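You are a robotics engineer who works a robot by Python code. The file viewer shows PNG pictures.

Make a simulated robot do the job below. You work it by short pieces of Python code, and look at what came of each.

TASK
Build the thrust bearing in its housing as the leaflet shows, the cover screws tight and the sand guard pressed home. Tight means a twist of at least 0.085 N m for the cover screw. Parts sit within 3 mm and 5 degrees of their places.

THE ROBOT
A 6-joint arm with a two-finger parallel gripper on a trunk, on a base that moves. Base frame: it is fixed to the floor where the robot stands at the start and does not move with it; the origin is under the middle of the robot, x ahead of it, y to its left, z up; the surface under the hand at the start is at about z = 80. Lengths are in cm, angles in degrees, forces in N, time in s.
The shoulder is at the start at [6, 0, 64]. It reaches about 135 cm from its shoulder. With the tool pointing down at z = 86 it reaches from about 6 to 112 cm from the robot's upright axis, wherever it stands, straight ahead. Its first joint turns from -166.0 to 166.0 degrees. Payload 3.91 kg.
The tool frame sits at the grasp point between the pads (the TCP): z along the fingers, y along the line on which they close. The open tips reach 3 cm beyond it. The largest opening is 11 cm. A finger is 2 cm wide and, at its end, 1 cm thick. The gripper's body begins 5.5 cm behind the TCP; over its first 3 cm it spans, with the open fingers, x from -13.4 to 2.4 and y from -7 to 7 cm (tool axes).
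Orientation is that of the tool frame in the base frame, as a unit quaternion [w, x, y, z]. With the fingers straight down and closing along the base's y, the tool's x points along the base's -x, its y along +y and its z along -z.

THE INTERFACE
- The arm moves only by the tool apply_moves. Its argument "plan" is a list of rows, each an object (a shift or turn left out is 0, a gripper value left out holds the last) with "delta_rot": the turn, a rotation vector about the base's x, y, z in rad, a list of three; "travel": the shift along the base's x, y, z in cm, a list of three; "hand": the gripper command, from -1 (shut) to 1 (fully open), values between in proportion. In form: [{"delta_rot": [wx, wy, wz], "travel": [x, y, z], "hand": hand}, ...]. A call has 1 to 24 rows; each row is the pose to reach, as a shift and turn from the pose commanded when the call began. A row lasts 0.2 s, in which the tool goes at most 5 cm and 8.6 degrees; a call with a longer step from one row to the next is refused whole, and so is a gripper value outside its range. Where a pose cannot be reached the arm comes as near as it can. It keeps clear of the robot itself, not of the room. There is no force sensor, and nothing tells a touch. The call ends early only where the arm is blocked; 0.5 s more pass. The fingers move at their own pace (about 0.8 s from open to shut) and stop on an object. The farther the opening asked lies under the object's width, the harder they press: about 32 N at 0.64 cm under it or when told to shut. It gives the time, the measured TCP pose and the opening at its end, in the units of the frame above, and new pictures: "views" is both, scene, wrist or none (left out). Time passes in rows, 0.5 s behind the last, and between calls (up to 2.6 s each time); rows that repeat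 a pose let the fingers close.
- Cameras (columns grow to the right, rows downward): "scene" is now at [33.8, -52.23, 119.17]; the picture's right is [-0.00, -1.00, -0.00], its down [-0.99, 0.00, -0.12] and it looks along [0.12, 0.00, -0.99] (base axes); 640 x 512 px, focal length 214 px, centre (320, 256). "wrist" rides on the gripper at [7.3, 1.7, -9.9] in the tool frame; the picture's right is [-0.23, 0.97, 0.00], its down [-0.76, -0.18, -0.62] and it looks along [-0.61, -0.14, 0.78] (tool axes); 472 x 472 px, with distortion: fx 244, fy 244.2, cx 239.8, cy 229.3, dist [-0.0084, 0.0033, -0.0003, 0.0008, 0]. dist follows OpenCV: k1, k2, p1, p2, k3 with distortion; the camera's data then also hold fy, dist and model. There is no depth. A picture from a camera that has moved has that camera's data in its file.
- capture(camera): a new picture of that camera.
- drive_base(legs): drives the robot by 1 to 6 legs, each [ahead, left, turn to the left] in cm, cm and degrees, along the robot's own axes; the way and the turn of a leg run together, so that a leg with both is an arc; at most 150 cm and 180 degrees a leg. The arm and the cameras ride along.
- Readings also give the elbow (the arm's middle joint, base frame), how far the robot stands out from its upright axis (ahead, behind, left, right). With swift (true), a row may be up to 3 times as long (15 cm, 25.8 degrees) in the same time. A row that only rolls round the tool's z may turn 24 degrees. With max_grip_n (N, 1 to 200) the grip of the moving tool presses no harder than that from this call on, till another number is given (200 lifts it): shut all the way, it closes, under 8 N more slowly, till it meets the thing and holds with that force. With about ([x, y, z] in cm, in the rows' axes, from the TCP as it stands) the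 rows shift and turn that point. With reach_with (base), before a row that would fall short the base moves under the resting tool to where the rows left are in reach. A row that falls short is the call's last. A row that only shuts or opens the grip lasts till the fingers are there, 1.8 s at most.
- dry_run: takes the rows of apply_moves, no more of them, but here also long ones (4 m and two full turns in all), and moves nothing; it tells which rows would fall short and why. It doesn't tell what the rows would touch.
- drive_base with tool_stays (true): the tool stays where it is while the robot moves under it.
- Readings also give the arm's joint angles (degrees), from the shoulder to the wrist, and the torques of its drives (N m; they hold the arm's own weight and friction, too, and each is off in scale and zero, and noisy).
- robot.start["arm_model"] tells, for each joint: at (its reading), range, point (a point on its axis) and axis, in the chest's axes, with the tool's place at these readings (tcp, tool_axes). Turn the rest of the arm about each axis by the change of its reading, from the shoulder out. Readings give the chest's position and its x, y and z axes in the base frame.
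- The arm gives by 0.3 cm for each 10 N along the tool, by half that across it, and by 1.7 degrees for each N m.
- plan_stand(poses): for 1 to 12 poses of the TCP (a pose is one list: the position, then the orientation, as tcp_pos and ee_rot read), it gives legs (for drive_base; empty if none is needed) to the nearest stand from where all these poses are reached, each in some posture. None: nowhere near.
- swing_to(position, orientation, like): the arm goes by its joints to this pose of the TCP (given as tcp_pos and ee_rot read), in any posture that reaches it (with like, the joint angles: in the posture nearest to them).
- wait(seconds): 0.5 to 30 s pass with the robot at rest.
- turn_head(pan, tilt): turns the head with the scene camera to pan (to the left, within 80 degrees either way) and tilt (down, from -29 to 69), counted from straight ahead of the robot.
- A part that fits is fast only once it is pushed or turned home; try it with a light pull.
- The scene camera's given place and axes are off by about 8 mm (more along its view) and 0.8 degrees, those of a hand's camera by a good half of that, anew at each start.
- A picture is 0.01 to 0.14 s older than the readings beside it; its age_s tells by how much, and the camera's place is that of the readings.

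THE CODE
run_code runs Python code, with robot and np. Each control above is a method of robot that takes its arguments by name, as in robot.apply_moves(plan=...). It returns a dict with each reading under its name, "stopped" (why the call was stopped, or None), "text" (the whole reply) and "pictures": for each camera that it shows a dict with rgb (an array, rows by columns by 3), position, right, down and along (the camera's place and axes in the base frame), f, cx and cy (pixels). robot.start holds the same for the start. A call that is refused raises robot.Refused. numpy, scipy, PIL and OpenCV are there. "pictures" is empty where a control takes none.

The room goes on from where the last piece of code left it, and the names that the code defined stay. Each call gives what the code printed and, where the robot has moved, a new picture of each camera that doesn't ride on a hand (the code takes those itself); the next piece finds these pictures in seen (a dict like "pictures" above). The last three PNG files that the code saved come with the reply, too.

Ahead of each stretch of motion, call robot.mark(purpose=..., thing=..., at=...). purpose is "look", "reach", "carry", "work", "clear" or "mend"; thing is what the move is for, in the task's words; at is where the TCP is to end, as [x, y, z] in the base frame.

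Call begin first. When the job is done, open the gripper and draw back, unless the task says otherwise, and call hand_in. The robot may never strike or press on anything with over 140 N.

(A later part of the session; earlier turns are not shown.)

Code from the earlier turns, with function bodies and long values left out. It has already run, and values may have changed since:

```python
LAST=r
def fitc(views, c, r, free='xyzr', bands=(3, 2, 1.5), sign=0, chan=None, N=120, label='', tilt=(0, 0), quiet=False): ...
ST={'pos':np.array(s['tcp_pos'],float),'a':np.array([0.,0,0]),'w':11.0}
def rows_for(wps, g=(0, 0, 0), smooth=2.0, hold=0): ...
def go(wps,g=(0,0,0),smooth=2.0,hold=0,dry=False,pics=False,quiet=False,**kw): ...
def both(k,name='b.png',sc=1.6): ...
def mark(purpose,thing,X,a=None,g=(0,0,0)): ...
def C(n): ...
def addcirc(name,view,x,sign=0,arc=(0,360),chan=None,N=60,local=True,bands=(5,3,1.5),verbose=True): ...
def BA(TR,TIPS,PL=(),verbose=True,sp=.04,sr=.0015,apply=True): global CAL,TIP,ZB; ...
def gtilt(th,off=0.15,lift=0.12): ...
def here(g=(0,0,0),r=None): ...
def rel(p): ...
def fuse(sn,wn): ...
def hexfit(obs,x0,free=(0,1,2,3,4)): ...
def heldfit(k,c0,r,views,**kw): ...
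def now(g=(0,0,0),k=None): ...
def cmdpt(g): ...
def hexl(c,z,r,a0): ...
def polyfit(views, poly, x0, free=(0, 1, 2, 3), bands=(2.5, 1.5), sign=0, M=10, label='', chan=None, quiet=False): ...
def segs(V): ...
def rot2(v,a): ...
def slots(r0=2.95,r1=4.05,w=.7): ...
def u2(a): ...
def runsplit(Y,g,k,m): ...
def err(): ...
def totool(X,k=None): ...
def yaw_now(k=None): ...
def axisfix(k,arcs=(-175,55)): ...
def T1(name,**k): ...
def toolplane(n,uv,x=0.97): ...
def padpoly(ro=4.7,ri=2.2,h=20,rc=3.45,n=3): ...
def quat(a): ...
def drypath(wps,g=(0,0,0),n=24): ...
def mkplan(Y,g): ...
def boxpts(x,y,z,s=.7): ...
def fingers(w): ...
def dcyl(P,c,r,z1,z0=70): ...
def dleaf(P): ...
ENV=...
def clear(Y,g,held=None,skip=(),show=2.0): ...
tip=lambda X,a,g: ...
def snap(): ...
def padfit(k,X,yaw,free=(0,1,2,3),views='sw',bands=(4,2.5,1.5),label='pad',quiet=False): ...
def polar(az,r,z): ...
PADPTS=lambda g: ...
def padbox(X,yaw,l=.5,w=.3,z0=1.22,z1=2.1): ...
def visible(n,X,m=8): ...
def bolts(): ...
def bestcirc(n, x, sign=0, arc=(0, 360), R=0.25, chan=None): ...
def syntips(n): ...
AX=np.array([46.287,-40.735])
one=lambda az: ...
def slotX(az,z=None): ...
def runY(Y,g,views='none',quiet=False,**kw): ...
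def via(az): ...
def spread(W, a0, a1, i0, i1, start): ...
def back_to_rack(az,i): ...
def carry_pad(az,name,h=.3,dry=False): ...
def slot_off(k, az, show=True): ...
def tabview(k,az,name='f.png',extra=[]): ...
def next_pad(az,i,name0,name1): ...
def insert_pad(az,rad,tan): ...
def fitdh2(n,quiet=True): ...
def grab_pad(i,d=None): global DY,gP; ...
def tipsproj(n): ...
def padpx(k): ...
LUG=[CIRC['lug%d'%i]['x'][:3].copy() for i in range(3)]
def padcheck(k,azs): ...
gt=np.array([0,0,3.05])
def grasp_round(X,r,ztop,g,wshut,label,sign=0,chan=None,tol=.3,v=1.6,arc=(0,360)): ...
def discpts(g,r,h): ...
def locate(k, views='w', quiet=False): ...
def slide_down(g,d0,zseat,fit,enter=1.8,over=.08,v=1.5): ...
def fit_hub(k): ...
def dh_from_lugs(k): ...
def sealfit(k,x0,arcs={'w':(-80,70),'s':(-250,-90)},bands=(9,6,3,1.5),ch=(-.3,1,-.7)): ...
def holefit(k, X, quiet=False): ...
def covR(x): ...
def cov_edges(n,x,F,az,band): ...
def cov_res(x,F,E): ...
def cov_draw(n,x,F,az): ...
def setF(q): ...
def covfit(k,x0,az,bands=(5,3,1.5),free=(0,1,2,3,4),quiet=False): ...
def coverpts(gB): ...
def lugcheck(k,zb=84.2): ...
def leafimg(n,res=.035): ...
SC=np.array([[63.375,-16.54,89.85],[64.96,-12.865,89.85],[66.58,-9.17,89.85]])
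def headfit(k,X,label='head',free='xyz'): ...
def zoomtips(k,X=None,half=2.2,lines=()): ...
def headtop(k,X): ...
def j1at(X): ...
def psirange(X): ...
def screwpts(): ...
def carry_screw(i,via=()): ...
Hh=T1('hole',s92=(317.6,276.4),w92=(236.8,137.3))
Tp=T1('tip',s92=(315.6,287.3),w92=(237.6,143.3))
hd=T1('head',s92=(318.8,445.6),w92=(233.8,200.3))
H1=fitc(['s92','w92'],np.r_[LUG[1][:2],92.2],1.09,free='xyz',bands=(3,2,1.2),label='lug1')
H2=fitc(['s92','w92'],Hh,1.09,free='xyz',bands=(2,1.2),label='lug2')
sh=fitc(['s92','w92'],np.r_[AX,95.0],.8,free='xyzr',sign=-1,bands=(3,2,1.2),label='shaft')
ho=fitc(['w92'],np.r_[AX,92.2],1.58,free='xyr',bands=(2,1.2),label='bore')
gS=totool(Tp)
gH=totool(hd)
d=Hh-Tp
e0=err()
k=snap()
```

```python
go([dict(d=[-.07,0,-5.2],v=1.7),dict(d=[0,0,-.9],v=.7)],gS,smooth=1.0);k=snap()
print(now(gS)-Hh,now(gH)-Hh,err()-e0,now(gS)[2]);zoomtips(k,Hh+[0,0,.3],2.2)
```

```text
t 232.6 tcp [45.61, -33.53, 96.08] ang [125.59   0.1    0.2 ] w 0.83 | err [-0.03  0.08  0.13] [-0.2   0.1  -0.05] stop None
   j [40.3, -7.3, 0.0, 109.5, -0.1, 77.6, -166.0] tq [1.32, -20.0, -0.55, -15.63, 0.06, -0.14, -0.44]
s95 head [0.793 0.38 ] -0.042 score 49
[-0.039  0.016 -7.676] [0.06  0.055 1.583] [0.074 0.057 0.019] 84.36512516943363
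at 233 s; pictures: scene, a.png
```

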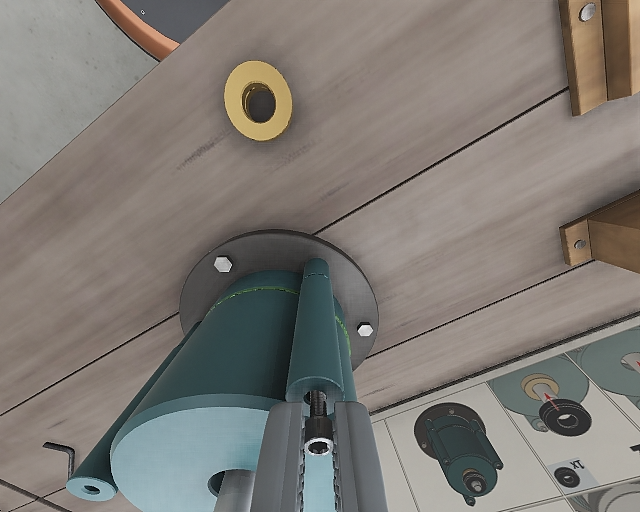

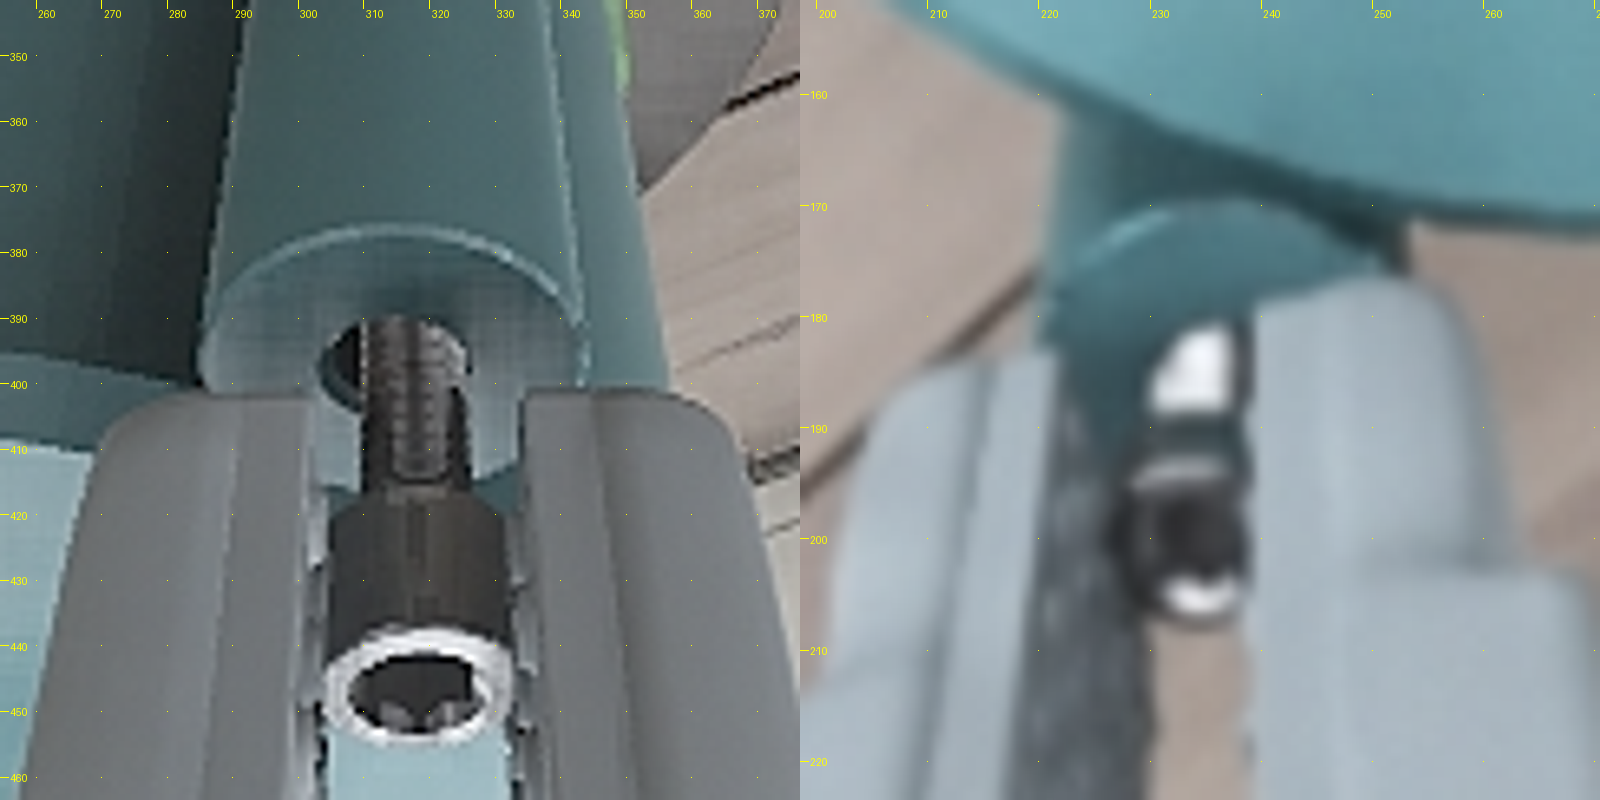

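```python
e0=err();tq0=np.array(LAST['joint torques'])
go([dict(d=[-.06,-.05,-.3],v=.3),dict(d=[0,0,-.35],v=.2)],gS,smooth=.6);k=snap()
print(now(gS)-Hh,now(gH)-Hh,err()-e0,now(gS)[2],np.array(LAST['joint torques'])-tq0);zoomtips(k,Hh+[0,0,.3],2.2)
```

```text
t 233.5 tcp [45.49, -33.67, 95.68] ang [125.59   0.05   0.1 ] w 0.83 | err [-0.09 -0.01  0.38] [-0.1   0.05 -0.05] stop None
   j [40.4, -7.2, 0.0, 109.9, -0.1, 77.2, -166.1] tq [1.01, -17.12, 0.24, -15.01, 0.46, -0.21, -0.24]
s96 head [0.791 0.308] -0.043 score 50
[-0.156 -0.131 -8.069] [-0.065 -0.094  1.19 ] [-0.067 -0.099  0.257] 83.97213491838909 [-0.31  2.88  0.79  0.62  0.4  -0.07  0.2 ]
at 234 s; pictures: scene, a.png
```

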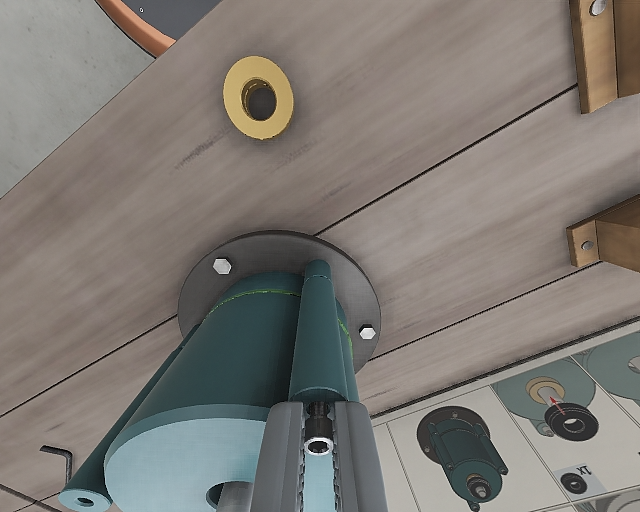

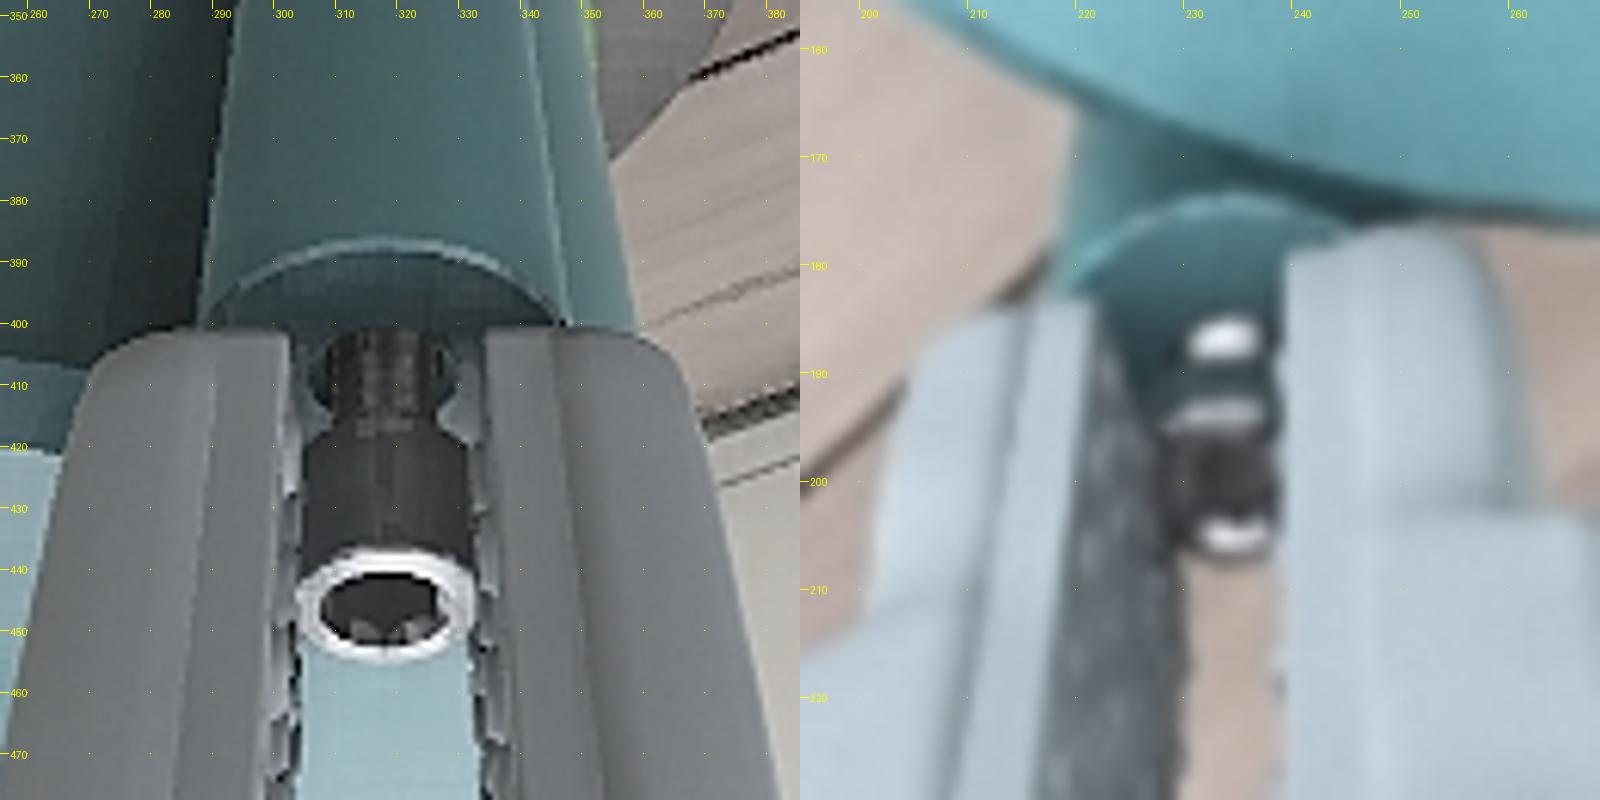

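```python
def stroke_rows(ps,dz=0,g=(0,0,0),va=23,w=None,dxy=(0,0),smooth=1.5):
    wp=dict(a=[ps,0],d=[dxy[0],dxy[1],dz],va=va)
    if w is not None: wp['w']=w
    return rows_for([wp],g,smooth)
mark('work','cover screw',ST['pos']-[0,0,.1])
Y,g=stroke_rows(psirange(LUG[2])[1],-.09,(0.04,0,2.7))
z0=now()[2];e0=err()
try: runY(Y,g)
except robot.Refused as ex: print('refused',ex)
k=snap();print(now()-Hh,now()[2]-z0,err()-e0);zoomtips(k,Hh+[0,0,.3],2.2)
```

```text
t 237.3 tcp [45.42, -33.67, 95.51] ang [153.76  -0.33   0.08] w 0.83 | err [-0.15  0.    0.3 ] [0.08 0.33 0.13] stop None
   j [40.5, -7.1, 0.0, 109.8, -0.1, 77.4, 165.9] tq [1.28, -15.88, 0.64, -14.05, 0.45, 0.19, -0.28]
s97 head [0.875 0.185] -0.029 score 45
[-0.122 -0.045  3.467] -0.1288340496412701 [ 0.021  0.013 -0.039]
at 237 s; pictures: scene, a.png
```

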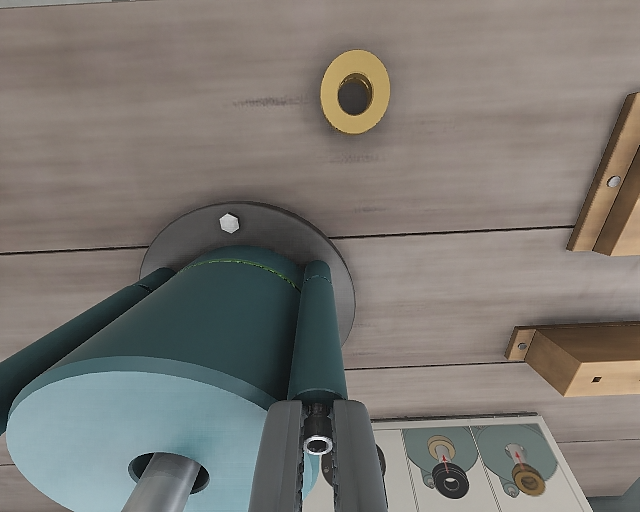

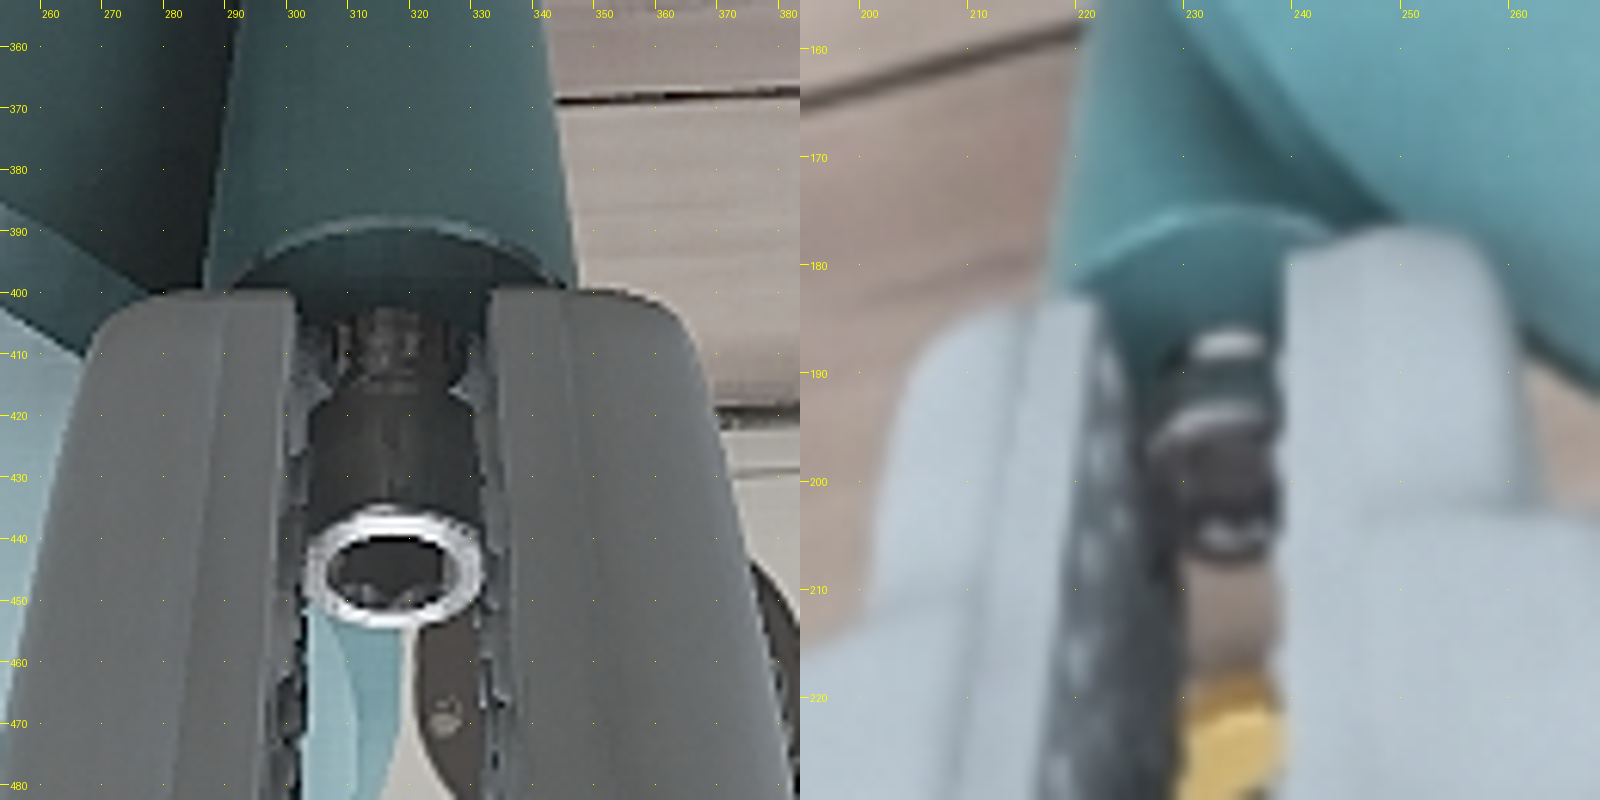

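```python
HOLE={2:Hh.copy()};HEADZ={2:now(gH)[2]}
def fetch_screw(j):
    # let go, rise, and come down round the head of screw j in the block
    Y0=np.r_[ST['pos'],ST['a'],2.4][None];g=np.zeros(3)
    mark('clear','cover screw',ST['pos']+[0,0,3]);runY(Y0,g,quiet=True);k=snap();k0=k
    p0=ST['a'][0];tg=SC[j]+[0,0,3.05-.72];E2=np.array([-.08,.12,.12])
    W=[dict(d=[0,0,1.6],v=1.6),dict(p=.8*ST['pos']+.2*tg+[0,0,5.5],a=[p0+(-24-p0)*.2,0],va=15),dict(p=tg+[-1,-1.2,4.5],a=[-30,0],va=15),dict(p=tg+[0,0,2.2]-E2,a=[-24,0],v=2.2),dict(p=tg-E2,v=1.1)]
    Y,g=rows_for(W,g,1.5);clear(Y,g,show=2.5);return Y,g,tg,k0
ENV['set screws']=lambda P:np.min([dcyl(P,LUG[i][:2],.5,z) for i,z in HEADZ.items()],0)
Y,g,tg,k0=fetch_screw(1);zoomtips(k0,Hh+[0,0,.3],2.2);print(np.abs(np.diff(Y[:,3])).max())
```

```text
s98 head [0.82 0.23] -0.026 score 49
18 rows; near: {('fing', 'cover'): (0.48, 18), ('fing', 'screws'): (0.58, 17), ('fing', 'set screws'): (0.5, 1)}
14.598605770046731
at 238 s; pictures: scene, a.png
```

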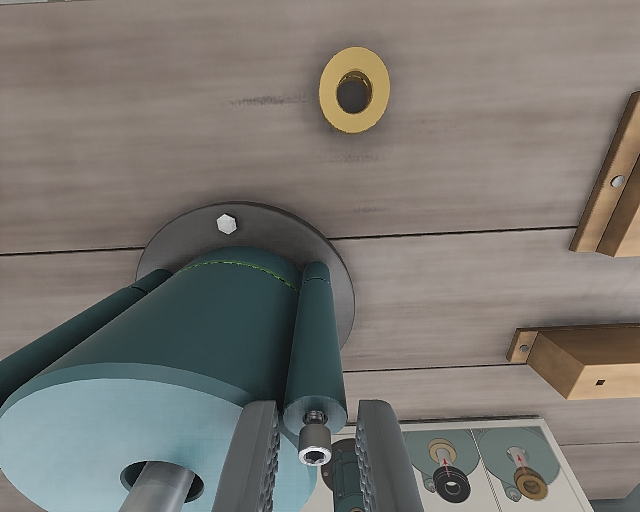

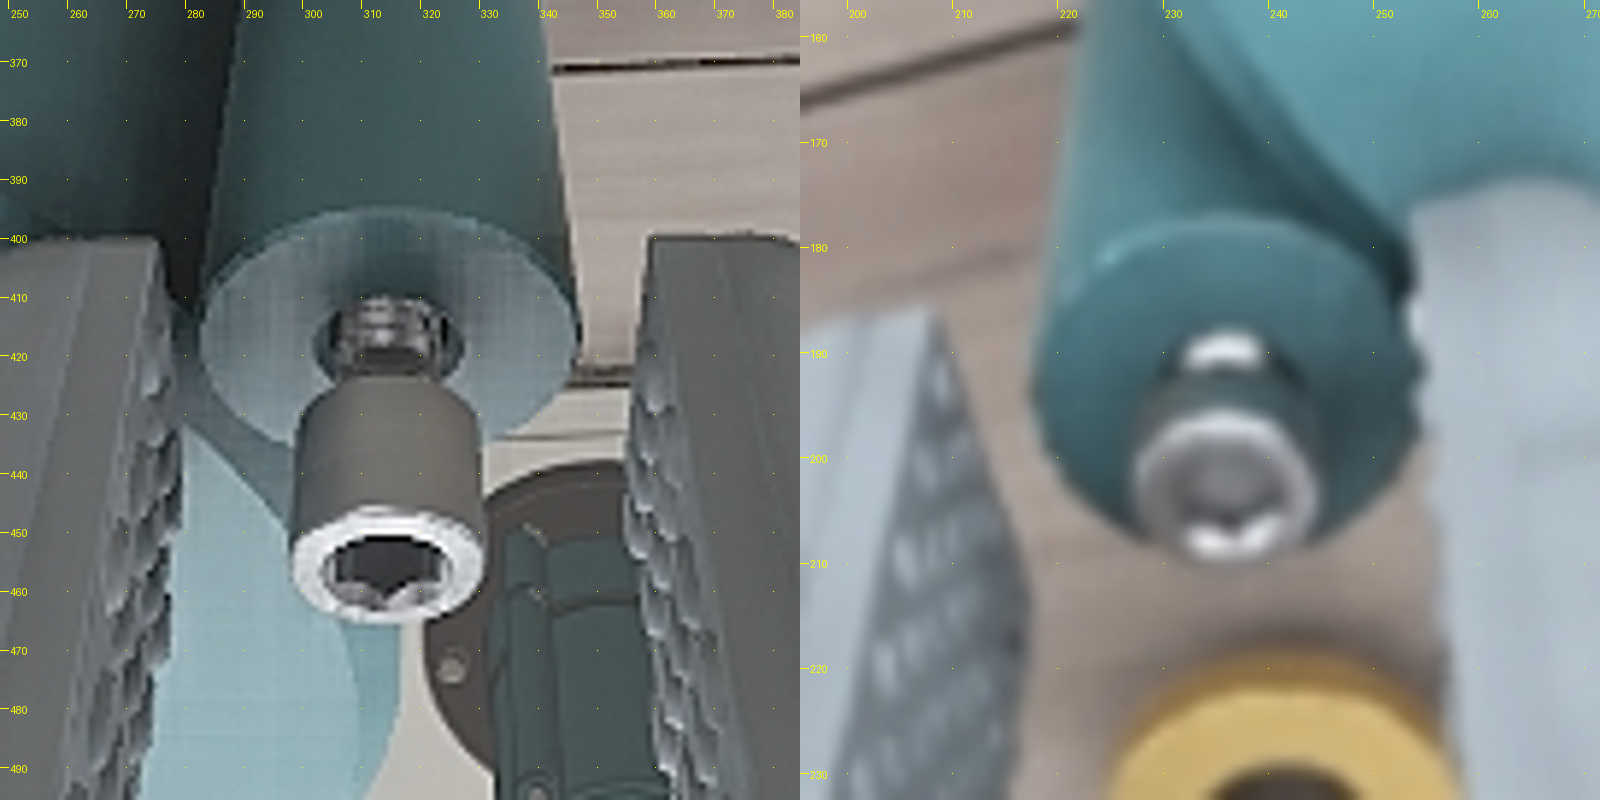

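```python
a=T1('head',s98=(314.3,456),w98=(236,203));b=T1('lug',s98=(315,416.3),w98=(236,193.3));print(a-b,now(gt))
HOLE[2]=b.copy();HEADZ[2]=a[2]
mark('reach','cover screw',tg,[-24,0]);runY(Y,g,swift=True);k=snap();print(now()-tg);zoomtips(k)
```

```text
head [ 45.47 -33.64  93.07] [[0.4, 0.1], [0.2, -0.0]]
lug [ 45.47 -33.62  92.01] [[0.1, 0.0], [0.1, -0.0]]
[ 0.001 -0.022  1.066] [ 45.467 -33.541  92.155]
t 242.1 tcp [64.79, -12.7, 92.06] ang [-24.01   0.06  -0.25] w 2.45 | err [-0.25  0.29  0.  ] [-0.2   0.16 -0.01] stop None
   j [12.2, 1.4, 0.0, 104.7, -0.2, 73.9, 11.8] tq [1.83, -31.93, 0.18, -15.89, 0.01, -0.23, -0.21]
s99 head [-0.165  0.194] -0.021 score 64
[-0.132  0.075 -0.113]
at 242 s; pictures: scene, a.png
```

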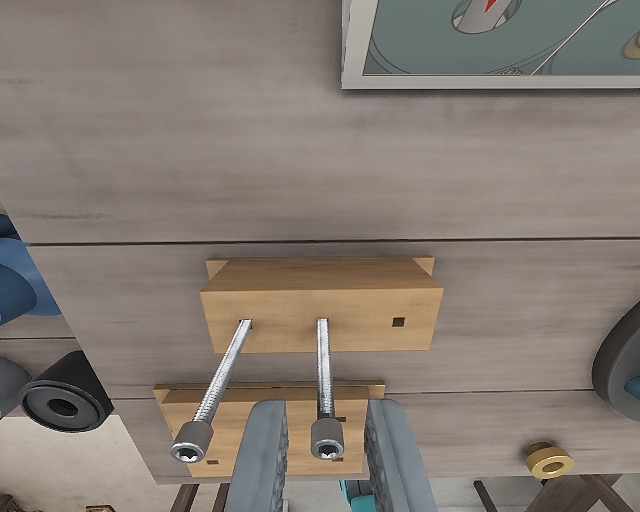

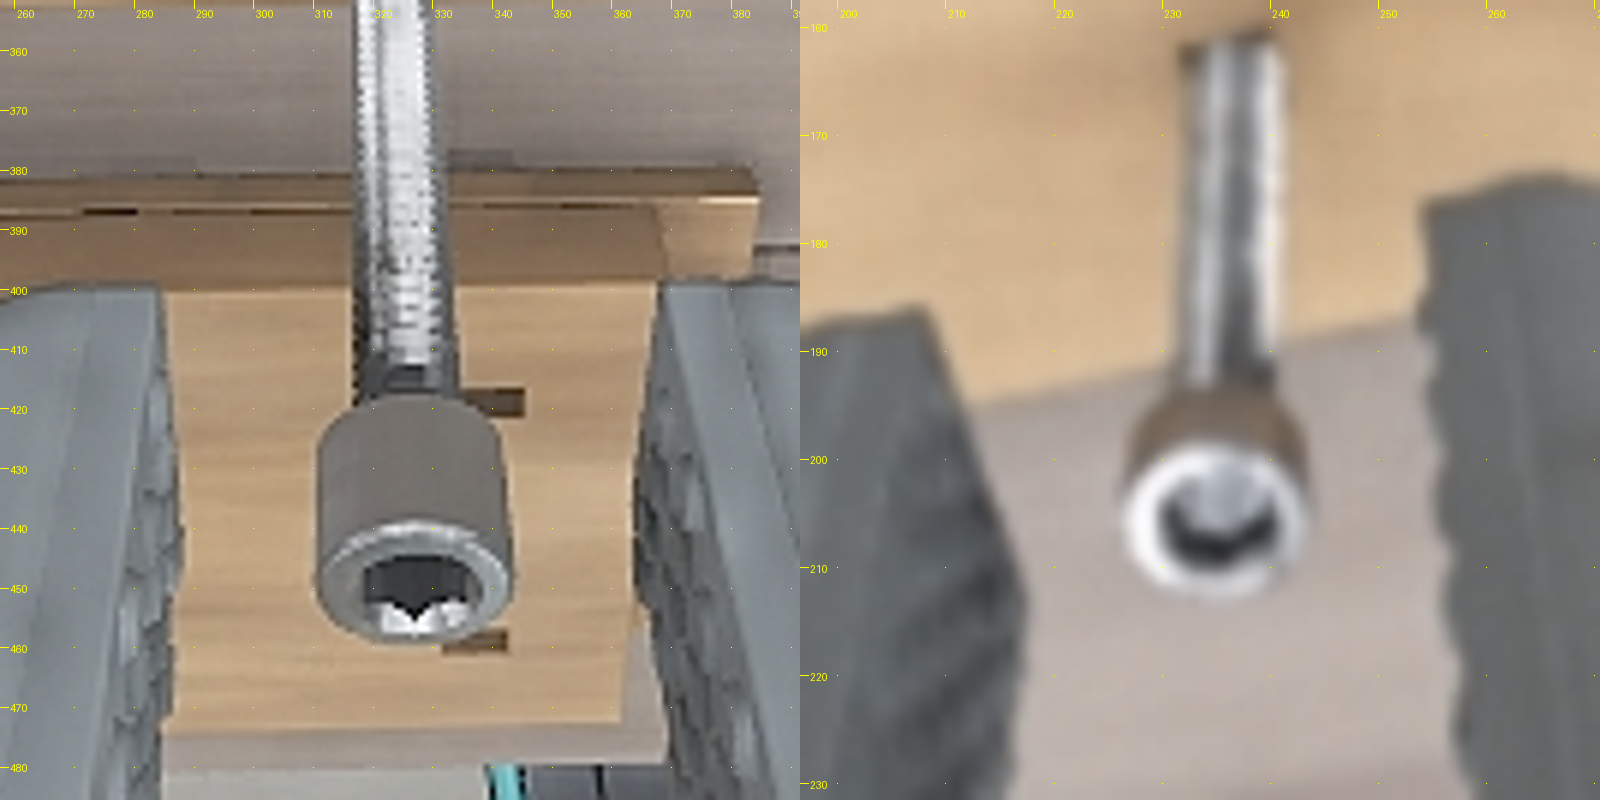

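```python
h=T1('head',s99=(326.7,449.6),w99=(234.8,205.6));t=totool(h);print(t)
d=h-now([0,0,2.38]);print(d)
go([dict(d=d,w=1.6,n=1),dict(w=0,n=1),dict(n=2)],smooth=.01);k=snap();zoomtips(k)
ENV['screws']=lambda P:dcyl(P,SC[2][:2],.55,89.9)
gS=np.array([0,0,11.65]);ZT=92.0
W,Y,g=carry_screw(1,via=[np.array([43.0,-33.5,96.3])]);clear(Y,g,held=screwpts(),show=3);print(drypath(W,gS))
```

```text
head [ 64.94 -12.86  89.89] [[0.7, 0.1], [0.3, -0.1]]
[-0.138 -0.008  2.18 ]
[ 0.123 -0.063  0.2  ]
t 243.4 tcp [64.93, -12.88, 92.28] ang [-24.01   0.18  -0.27] w 0.88 | err [-0.23  0.17  0.02] [-0.18  0.27 -0.01] stop None
   j [12.2, 1.6, 0.0, 104.2, -0.2, 74.3, 11.8] tq [1.44, -32.52, 0.36, -17.06, 0.09, -0.31, -0.37]
s100 head [-0.183  0.085] -0.038 score 48
23 rows; near: {('fing', 'screws'): (2.52, 1), ('held', 'bench'): (0.73, 23), ('held', 'cover'): (0.55, 22), ('held', 'set screws'): (2.78, 15)}
every row is in reach
at 243 s; pictures: scene, a.png
```

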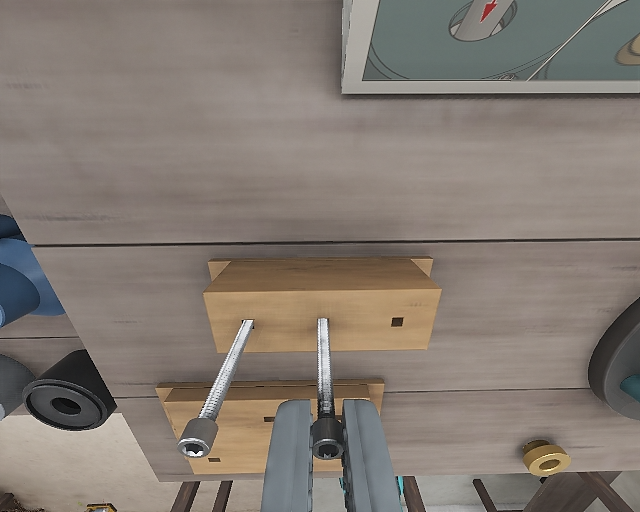

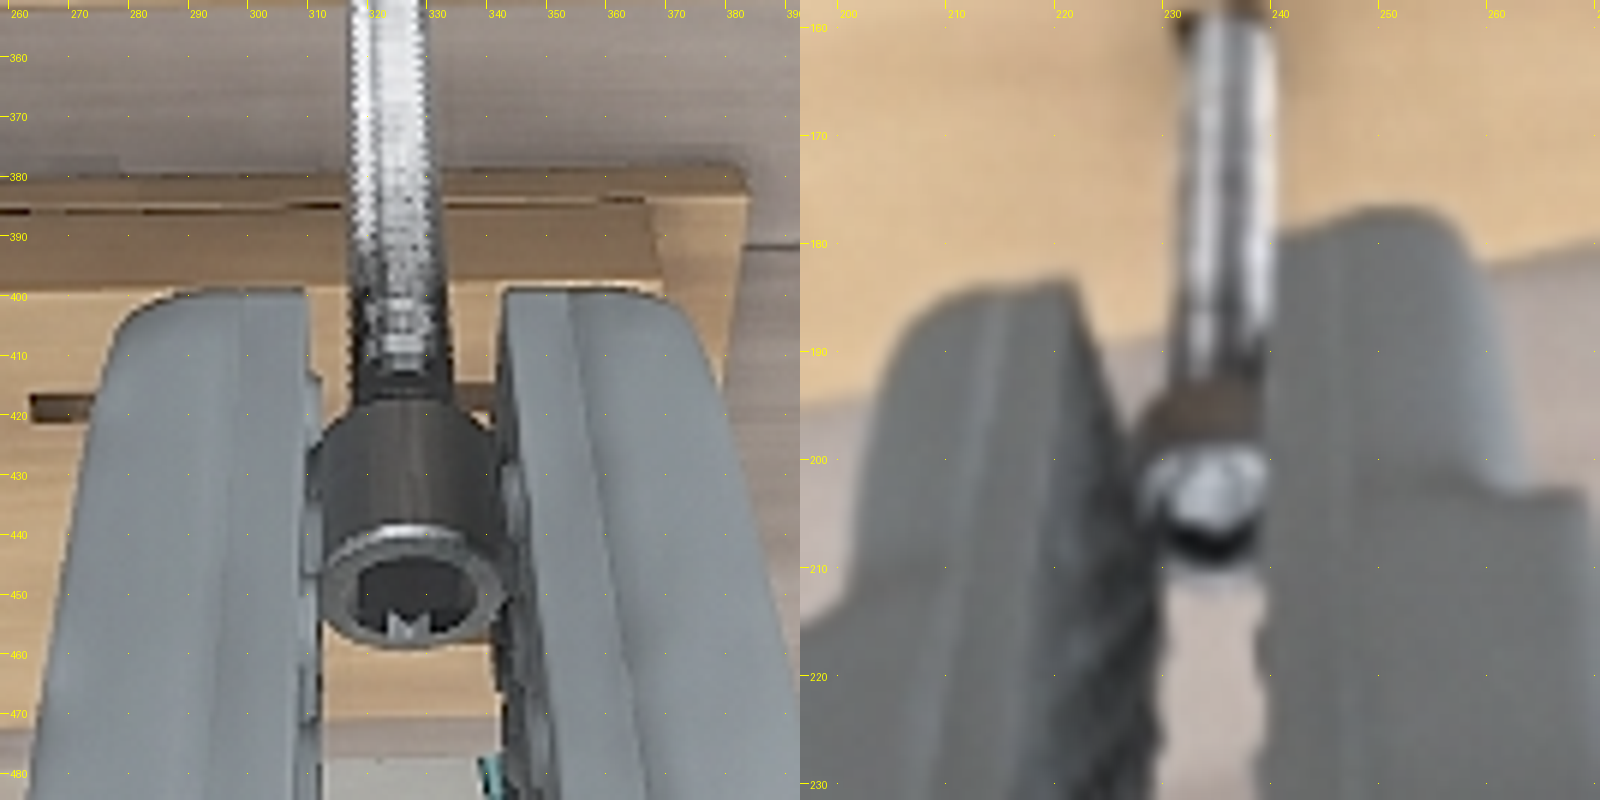

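```python
gS=np.array([-.1,0,11.45]);ZT=91.7
W,Y,g=carry_screw(1,via=[np.array([43.0,-33.5,96.3])])
mark('carry','cover screw',np.r_[LUG[1][:2],83.9],[psirange(LUG[1])[0],0],gS)
runY(Y,g);k=snap();zoomtips(k,np.r_[LUG[1][:2],92.4],1.8);both(k)
```

```text
t 248.6 tcp [40.49, -45.25, 104.13] ang [113.41  -0.19   0.13] w 0.88 | err [-0.19  0.   -0.17] [ 0.13  0.19 -0.03] stop None
   j [52.7, -2.7, 0.0, 96.3, -0.1, 86.6, -166.1] tq [2.0, -25.76, -0.15, -16.76, 0.11, 0.11, -0.24]
s101 head [0.613 0.299] -0.028 score 50
at 249 s; pictures: scene, a.png, b.png
```

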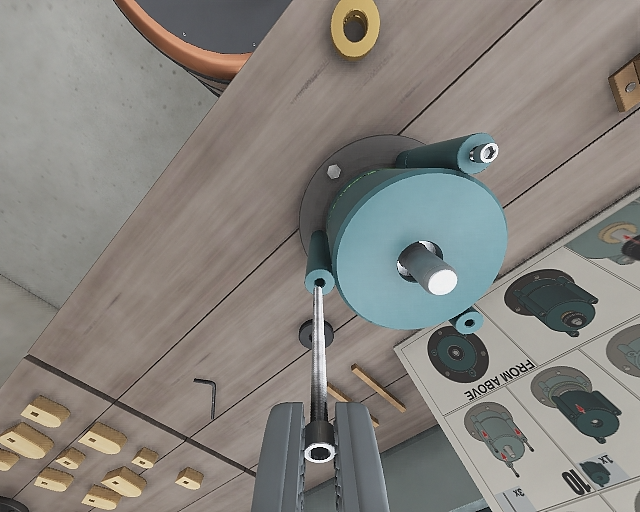

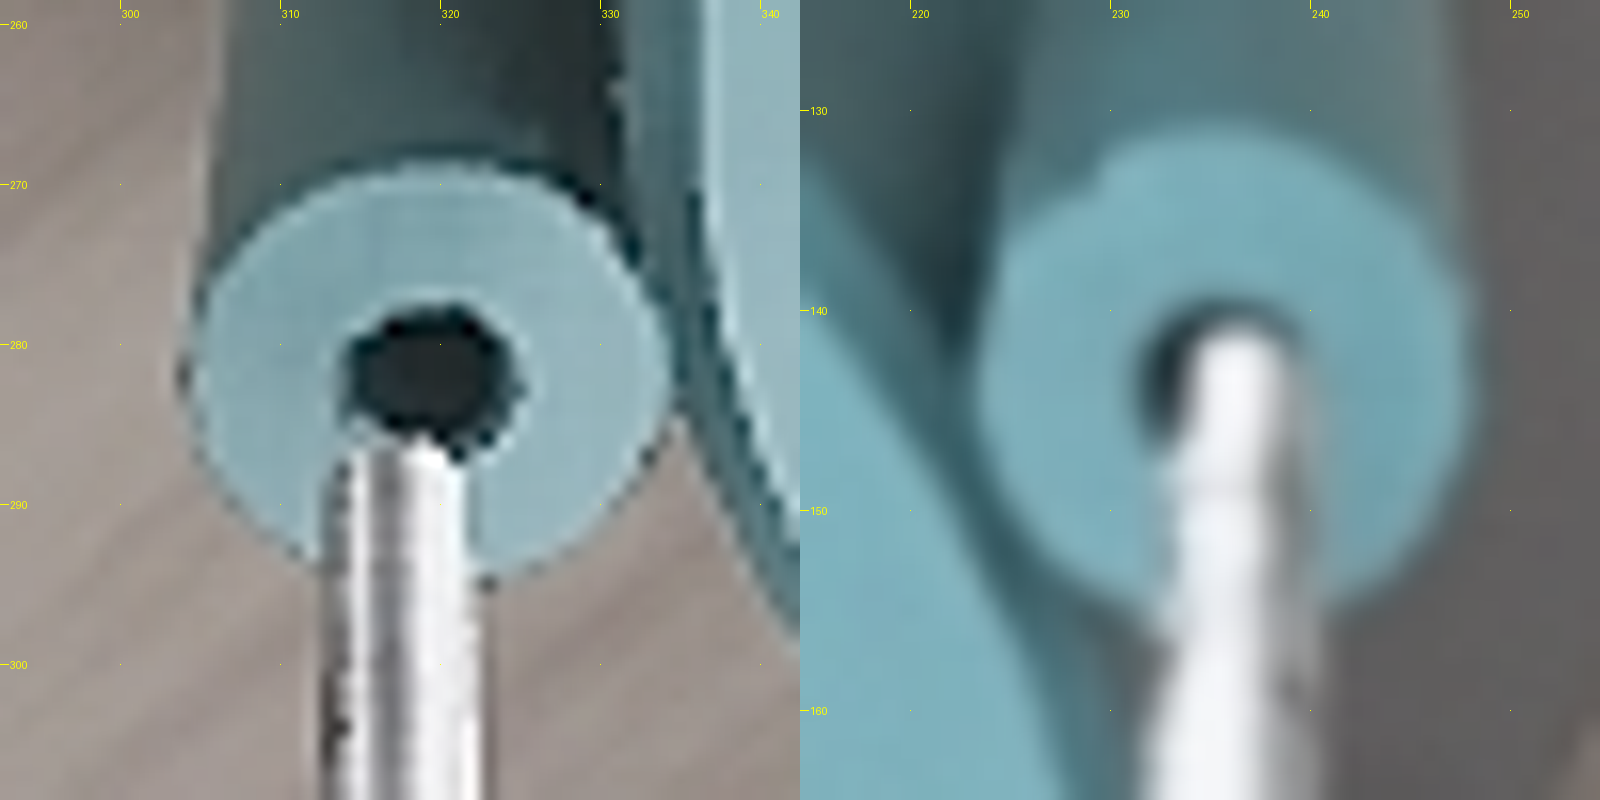

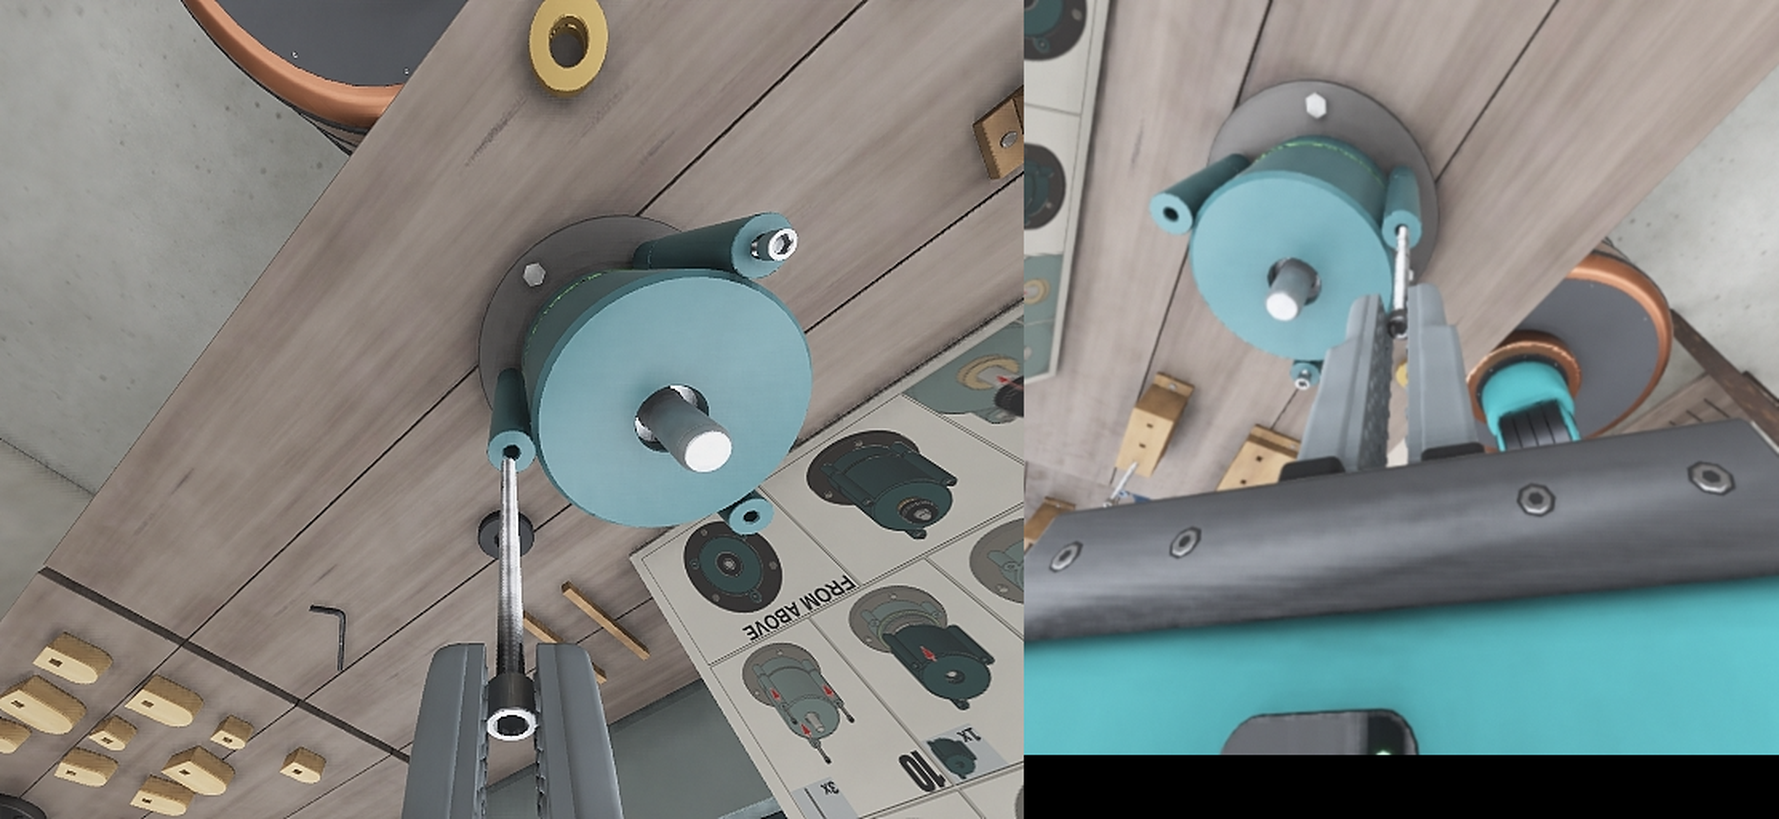

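```python
Hh=T1('hole',s101=(319.3,282.1),w101=(235.7,143.7));Tp=T1('tip',s101=(317.2,289.0),w101=(236.9,143.6))
hd=T1('head',s101=(319.8,452.2),w101=(234.2,205.3))
print('tip-hole',Tp-Hh,'tip in tool',totool(Tp),'head',totool(hd),'hole-LUG',Hh[:2]-LUG[1][:2], 'len',np.linalg.norm(Tp-hd))
gS=totool(Tp);gH=totool(hd);d=Hh-Tp
go([dict(d=[d[0],d[1],d[2]+.25],v=.4)],gS,smooth=1.0);k=snap()
print(now(gS)-Hh,now(gH)-Hh);zoomtips(k,Hh+[0,0,.2],1.6)
```

```text
hole [ 40.55 -45.    92.06] [[-0.6, -0.1], [-0.5, 0.1]]
tip [ 40.48 -45.24  92.69] [[-0.6, -0.1], [-0.5, 0.1]]
head [ 40.48 -45.1  102.05] [[1.0, 0.2], [0.5, -0.1]]
tip-hole [-0.066 -0.245  0.627] tip in tool [ 0.063  0.    11.523] head [-0.103 -0.025  2.166] hole-LUG [0.029 0.011] len 9.358953596852373
t 249.9 tcp [40.64, -44.92, 103.79] ang [113.26  -0.29   0.19] w 0.88 | err [-0.1   0.09 -0.13] [ 0.19  0.29 -0.19] stop None
   j [52.5, -2.9, 0.0, 96.8, -0.1, 86.3, -165.9] tq [1.96, -26.42, 0.05, -16.43, 0.13, 0.23, -0.25]
s102 head [0.637 0.299] -0.034 score 51
[ 0.019 -0.008  0.294] [0.024 0.131 9.652]
at 250 s; pictures: scene, a.png
```

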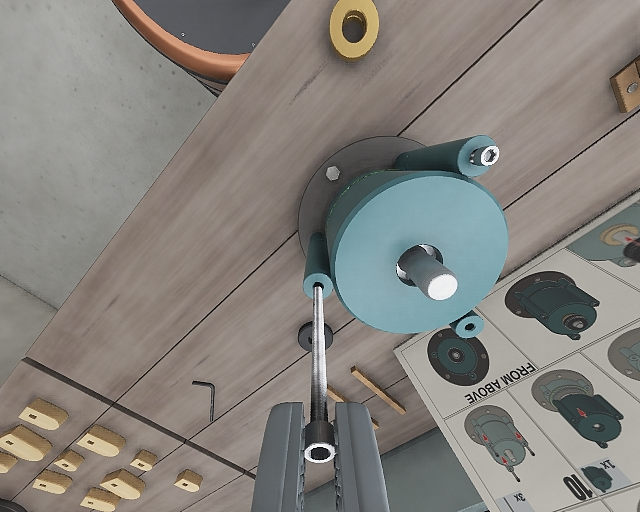

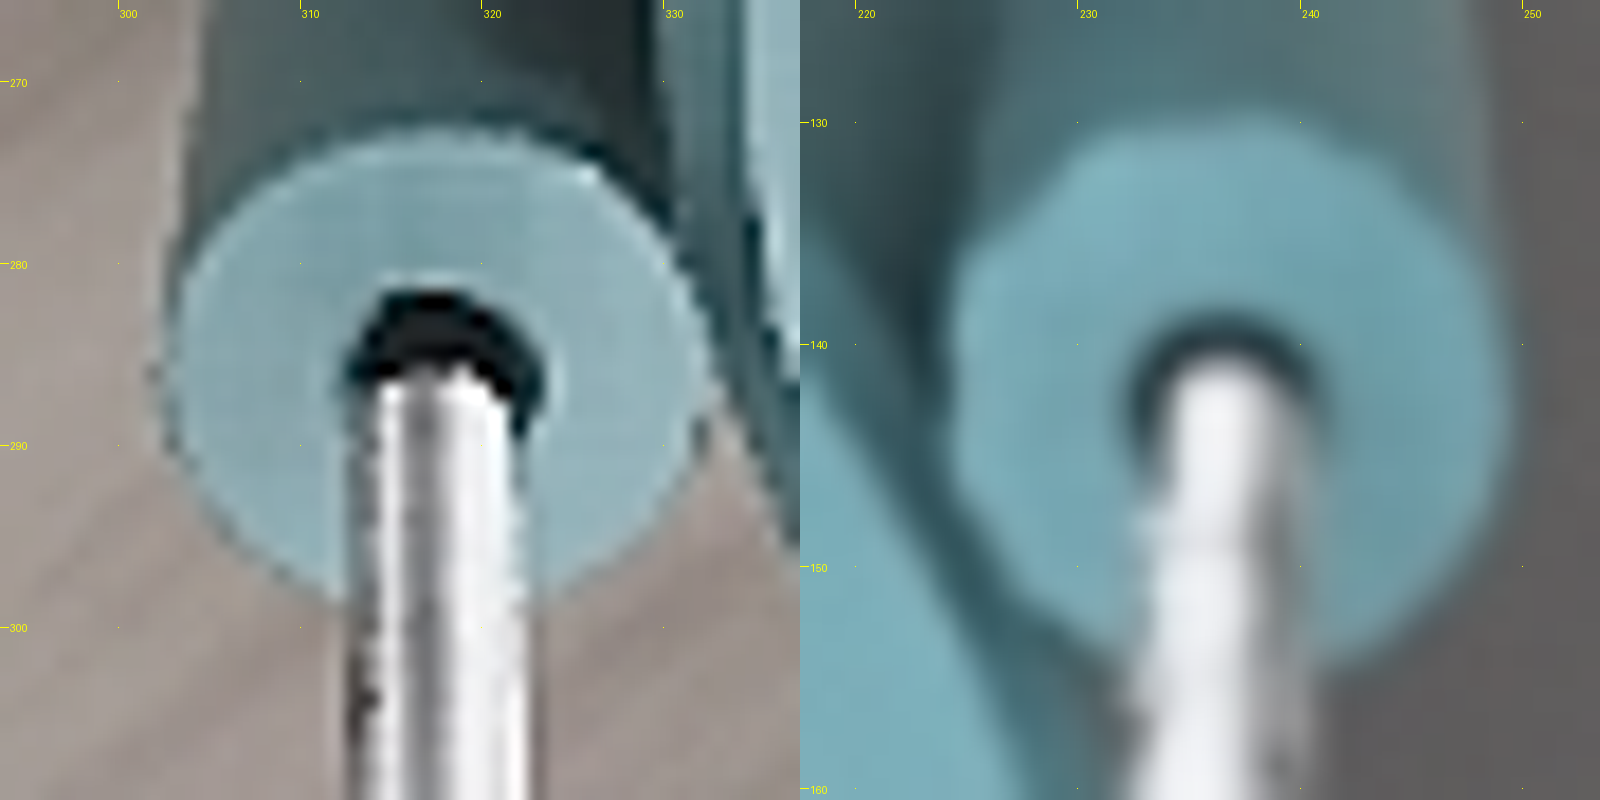

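```python
def feed(Hh,zhead=93.5):
    h=now(gH);d=Hh-h;dz=zhead-h[2]-(0.1-err()[2])
    go([dict(d=[0,0,-.9],v=.45),dict(d=[d[0],d[1],dz+1.7],v=1.7),dict(d=[0,0,-.8],v=.7)],gS,smooth=1.0);k=snap()
    print('head',now(gH)-Hh,now(gH)[2],err());zoomtips(k,Hh+[0,0,.3],2.2);return k
k=feed(Hh)
```

```text
t 252.1 tcp [40.5, -45.19, 95.63] ang [113.41  -0.35   0.09] w 0.88 | err [-0.22 -0.05  0.06] [ 0.28  0.22 -0.03] stop None
   j [52.7, -2.3, 0.0, 104.8, 0.0, 77.7, -166.1] tq [2.45, -26.4, 0.11, -17.21, -0.13, -0.12, -0.18]
s103 head [0.702 0.298] -0.054 score 44
head [-0.093 -0.038  1.432] 93.49526227604765 [-0.239 -0.01   0.095]
at 252 s; pictures: scene, a.png
```

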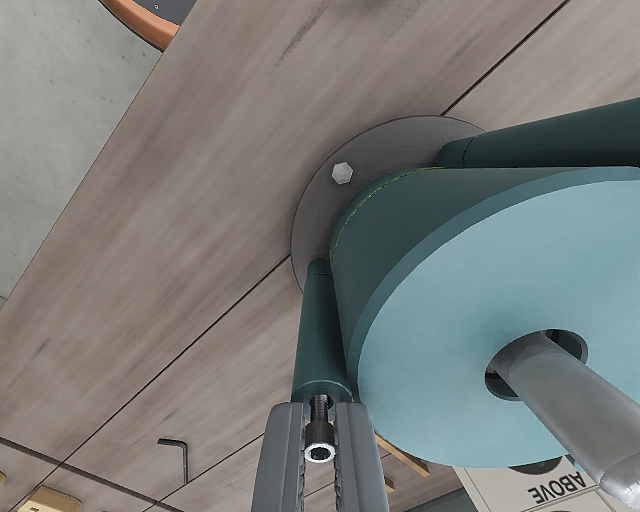

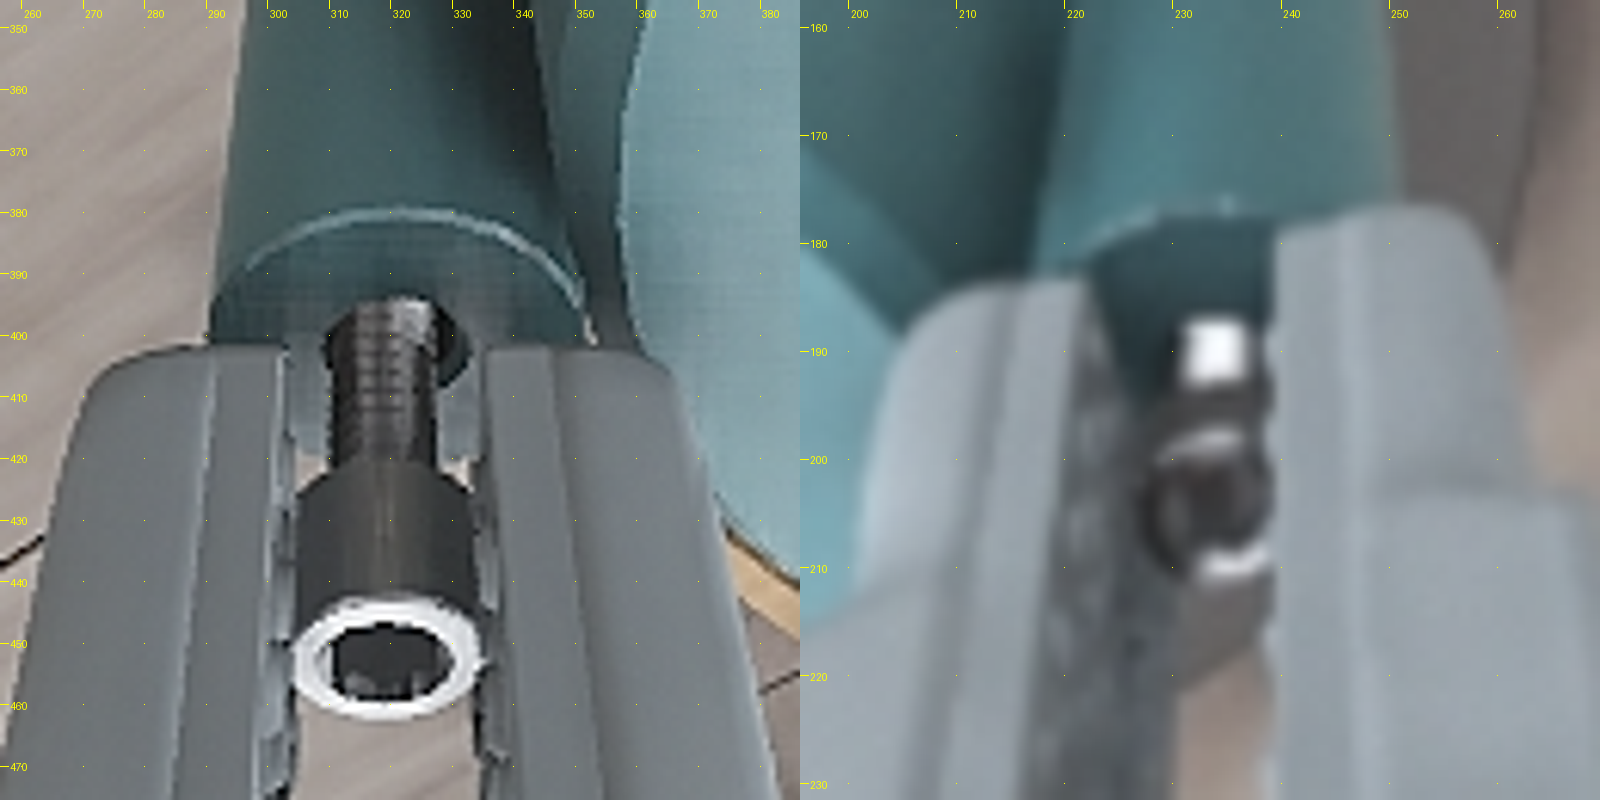

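```python
def start_screw(i,Hh,pre=.17):
    e0=err();h=now(gH);d=(Hh-h)*.65
    go([dict(d=[d[0],d[1],-.2],v=.25),dict(d=[0,0,-(h[2]-93.21+pre-.2)],v=.2)],gS,smooth=.6);k=snap()
    print('pressed: head',now(gH)-Hh,'lag',err()-e0)
    if now(gH)[2]>93.35: zoomtips(k,Hh+[0,0,.3],2.2);return
    mark('work','cover screw',ST['pos']-[0,0,.1])
    z0=now()[2];e1=err()
    Y,g=stroke_rows(psirange(LUG[i])[1],-.09,(gH[0],0,2.7));runY(Y,g);k=snap()
    print('after stroke: head',now(gH)-Hh,'sank',now()[2]-z0,'lag',err()-e1);zoomtips(k,Hh+[0,0,.3],2.2)
start_screw(1,Hh)
```

```text
t 252.8 tcp [40.58, -45.0, 95.36] ang [113.41  -0.35   0.09] w 0.88 | err [-0.2   0.11  0.25] [ 0.28  0.22 -0.03] stop None
   j [52.6, -2.2, 0.0, 105.1, 0.0, 77.3, -165.9] tq [1.49, -24.16, 0.38, -15.55, -0.19, -0.13, -0.25]
s104 head [0.707 0.348] -0.051 score 40
pressed: head [0.029 0.062 1.182] lag [0.062 0.076 0.205]
t 256.6 tcp [40.52, -45.07, 95.28] ang [141.57   0.18   0.18] w 0.88 | err [-0.3   0.01  0.26] [-0.25 -0.03  0.13] stop None
   j [52.4, -2.4, 0.0, 105.4, -0.1, 76.7, 166.1] tq [0.41, -24.16, 0.75, -14.22, 1.09, 1.01, -0.22]
s105 head [0.84  0.238] -0.053 score 42
after stroke: head [-0.041 -0.002  1.014] sank -0.1673331228762862 lag [-0.075 -0.057 -0.077]
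at 257 s; pictures: scene, a.png
```

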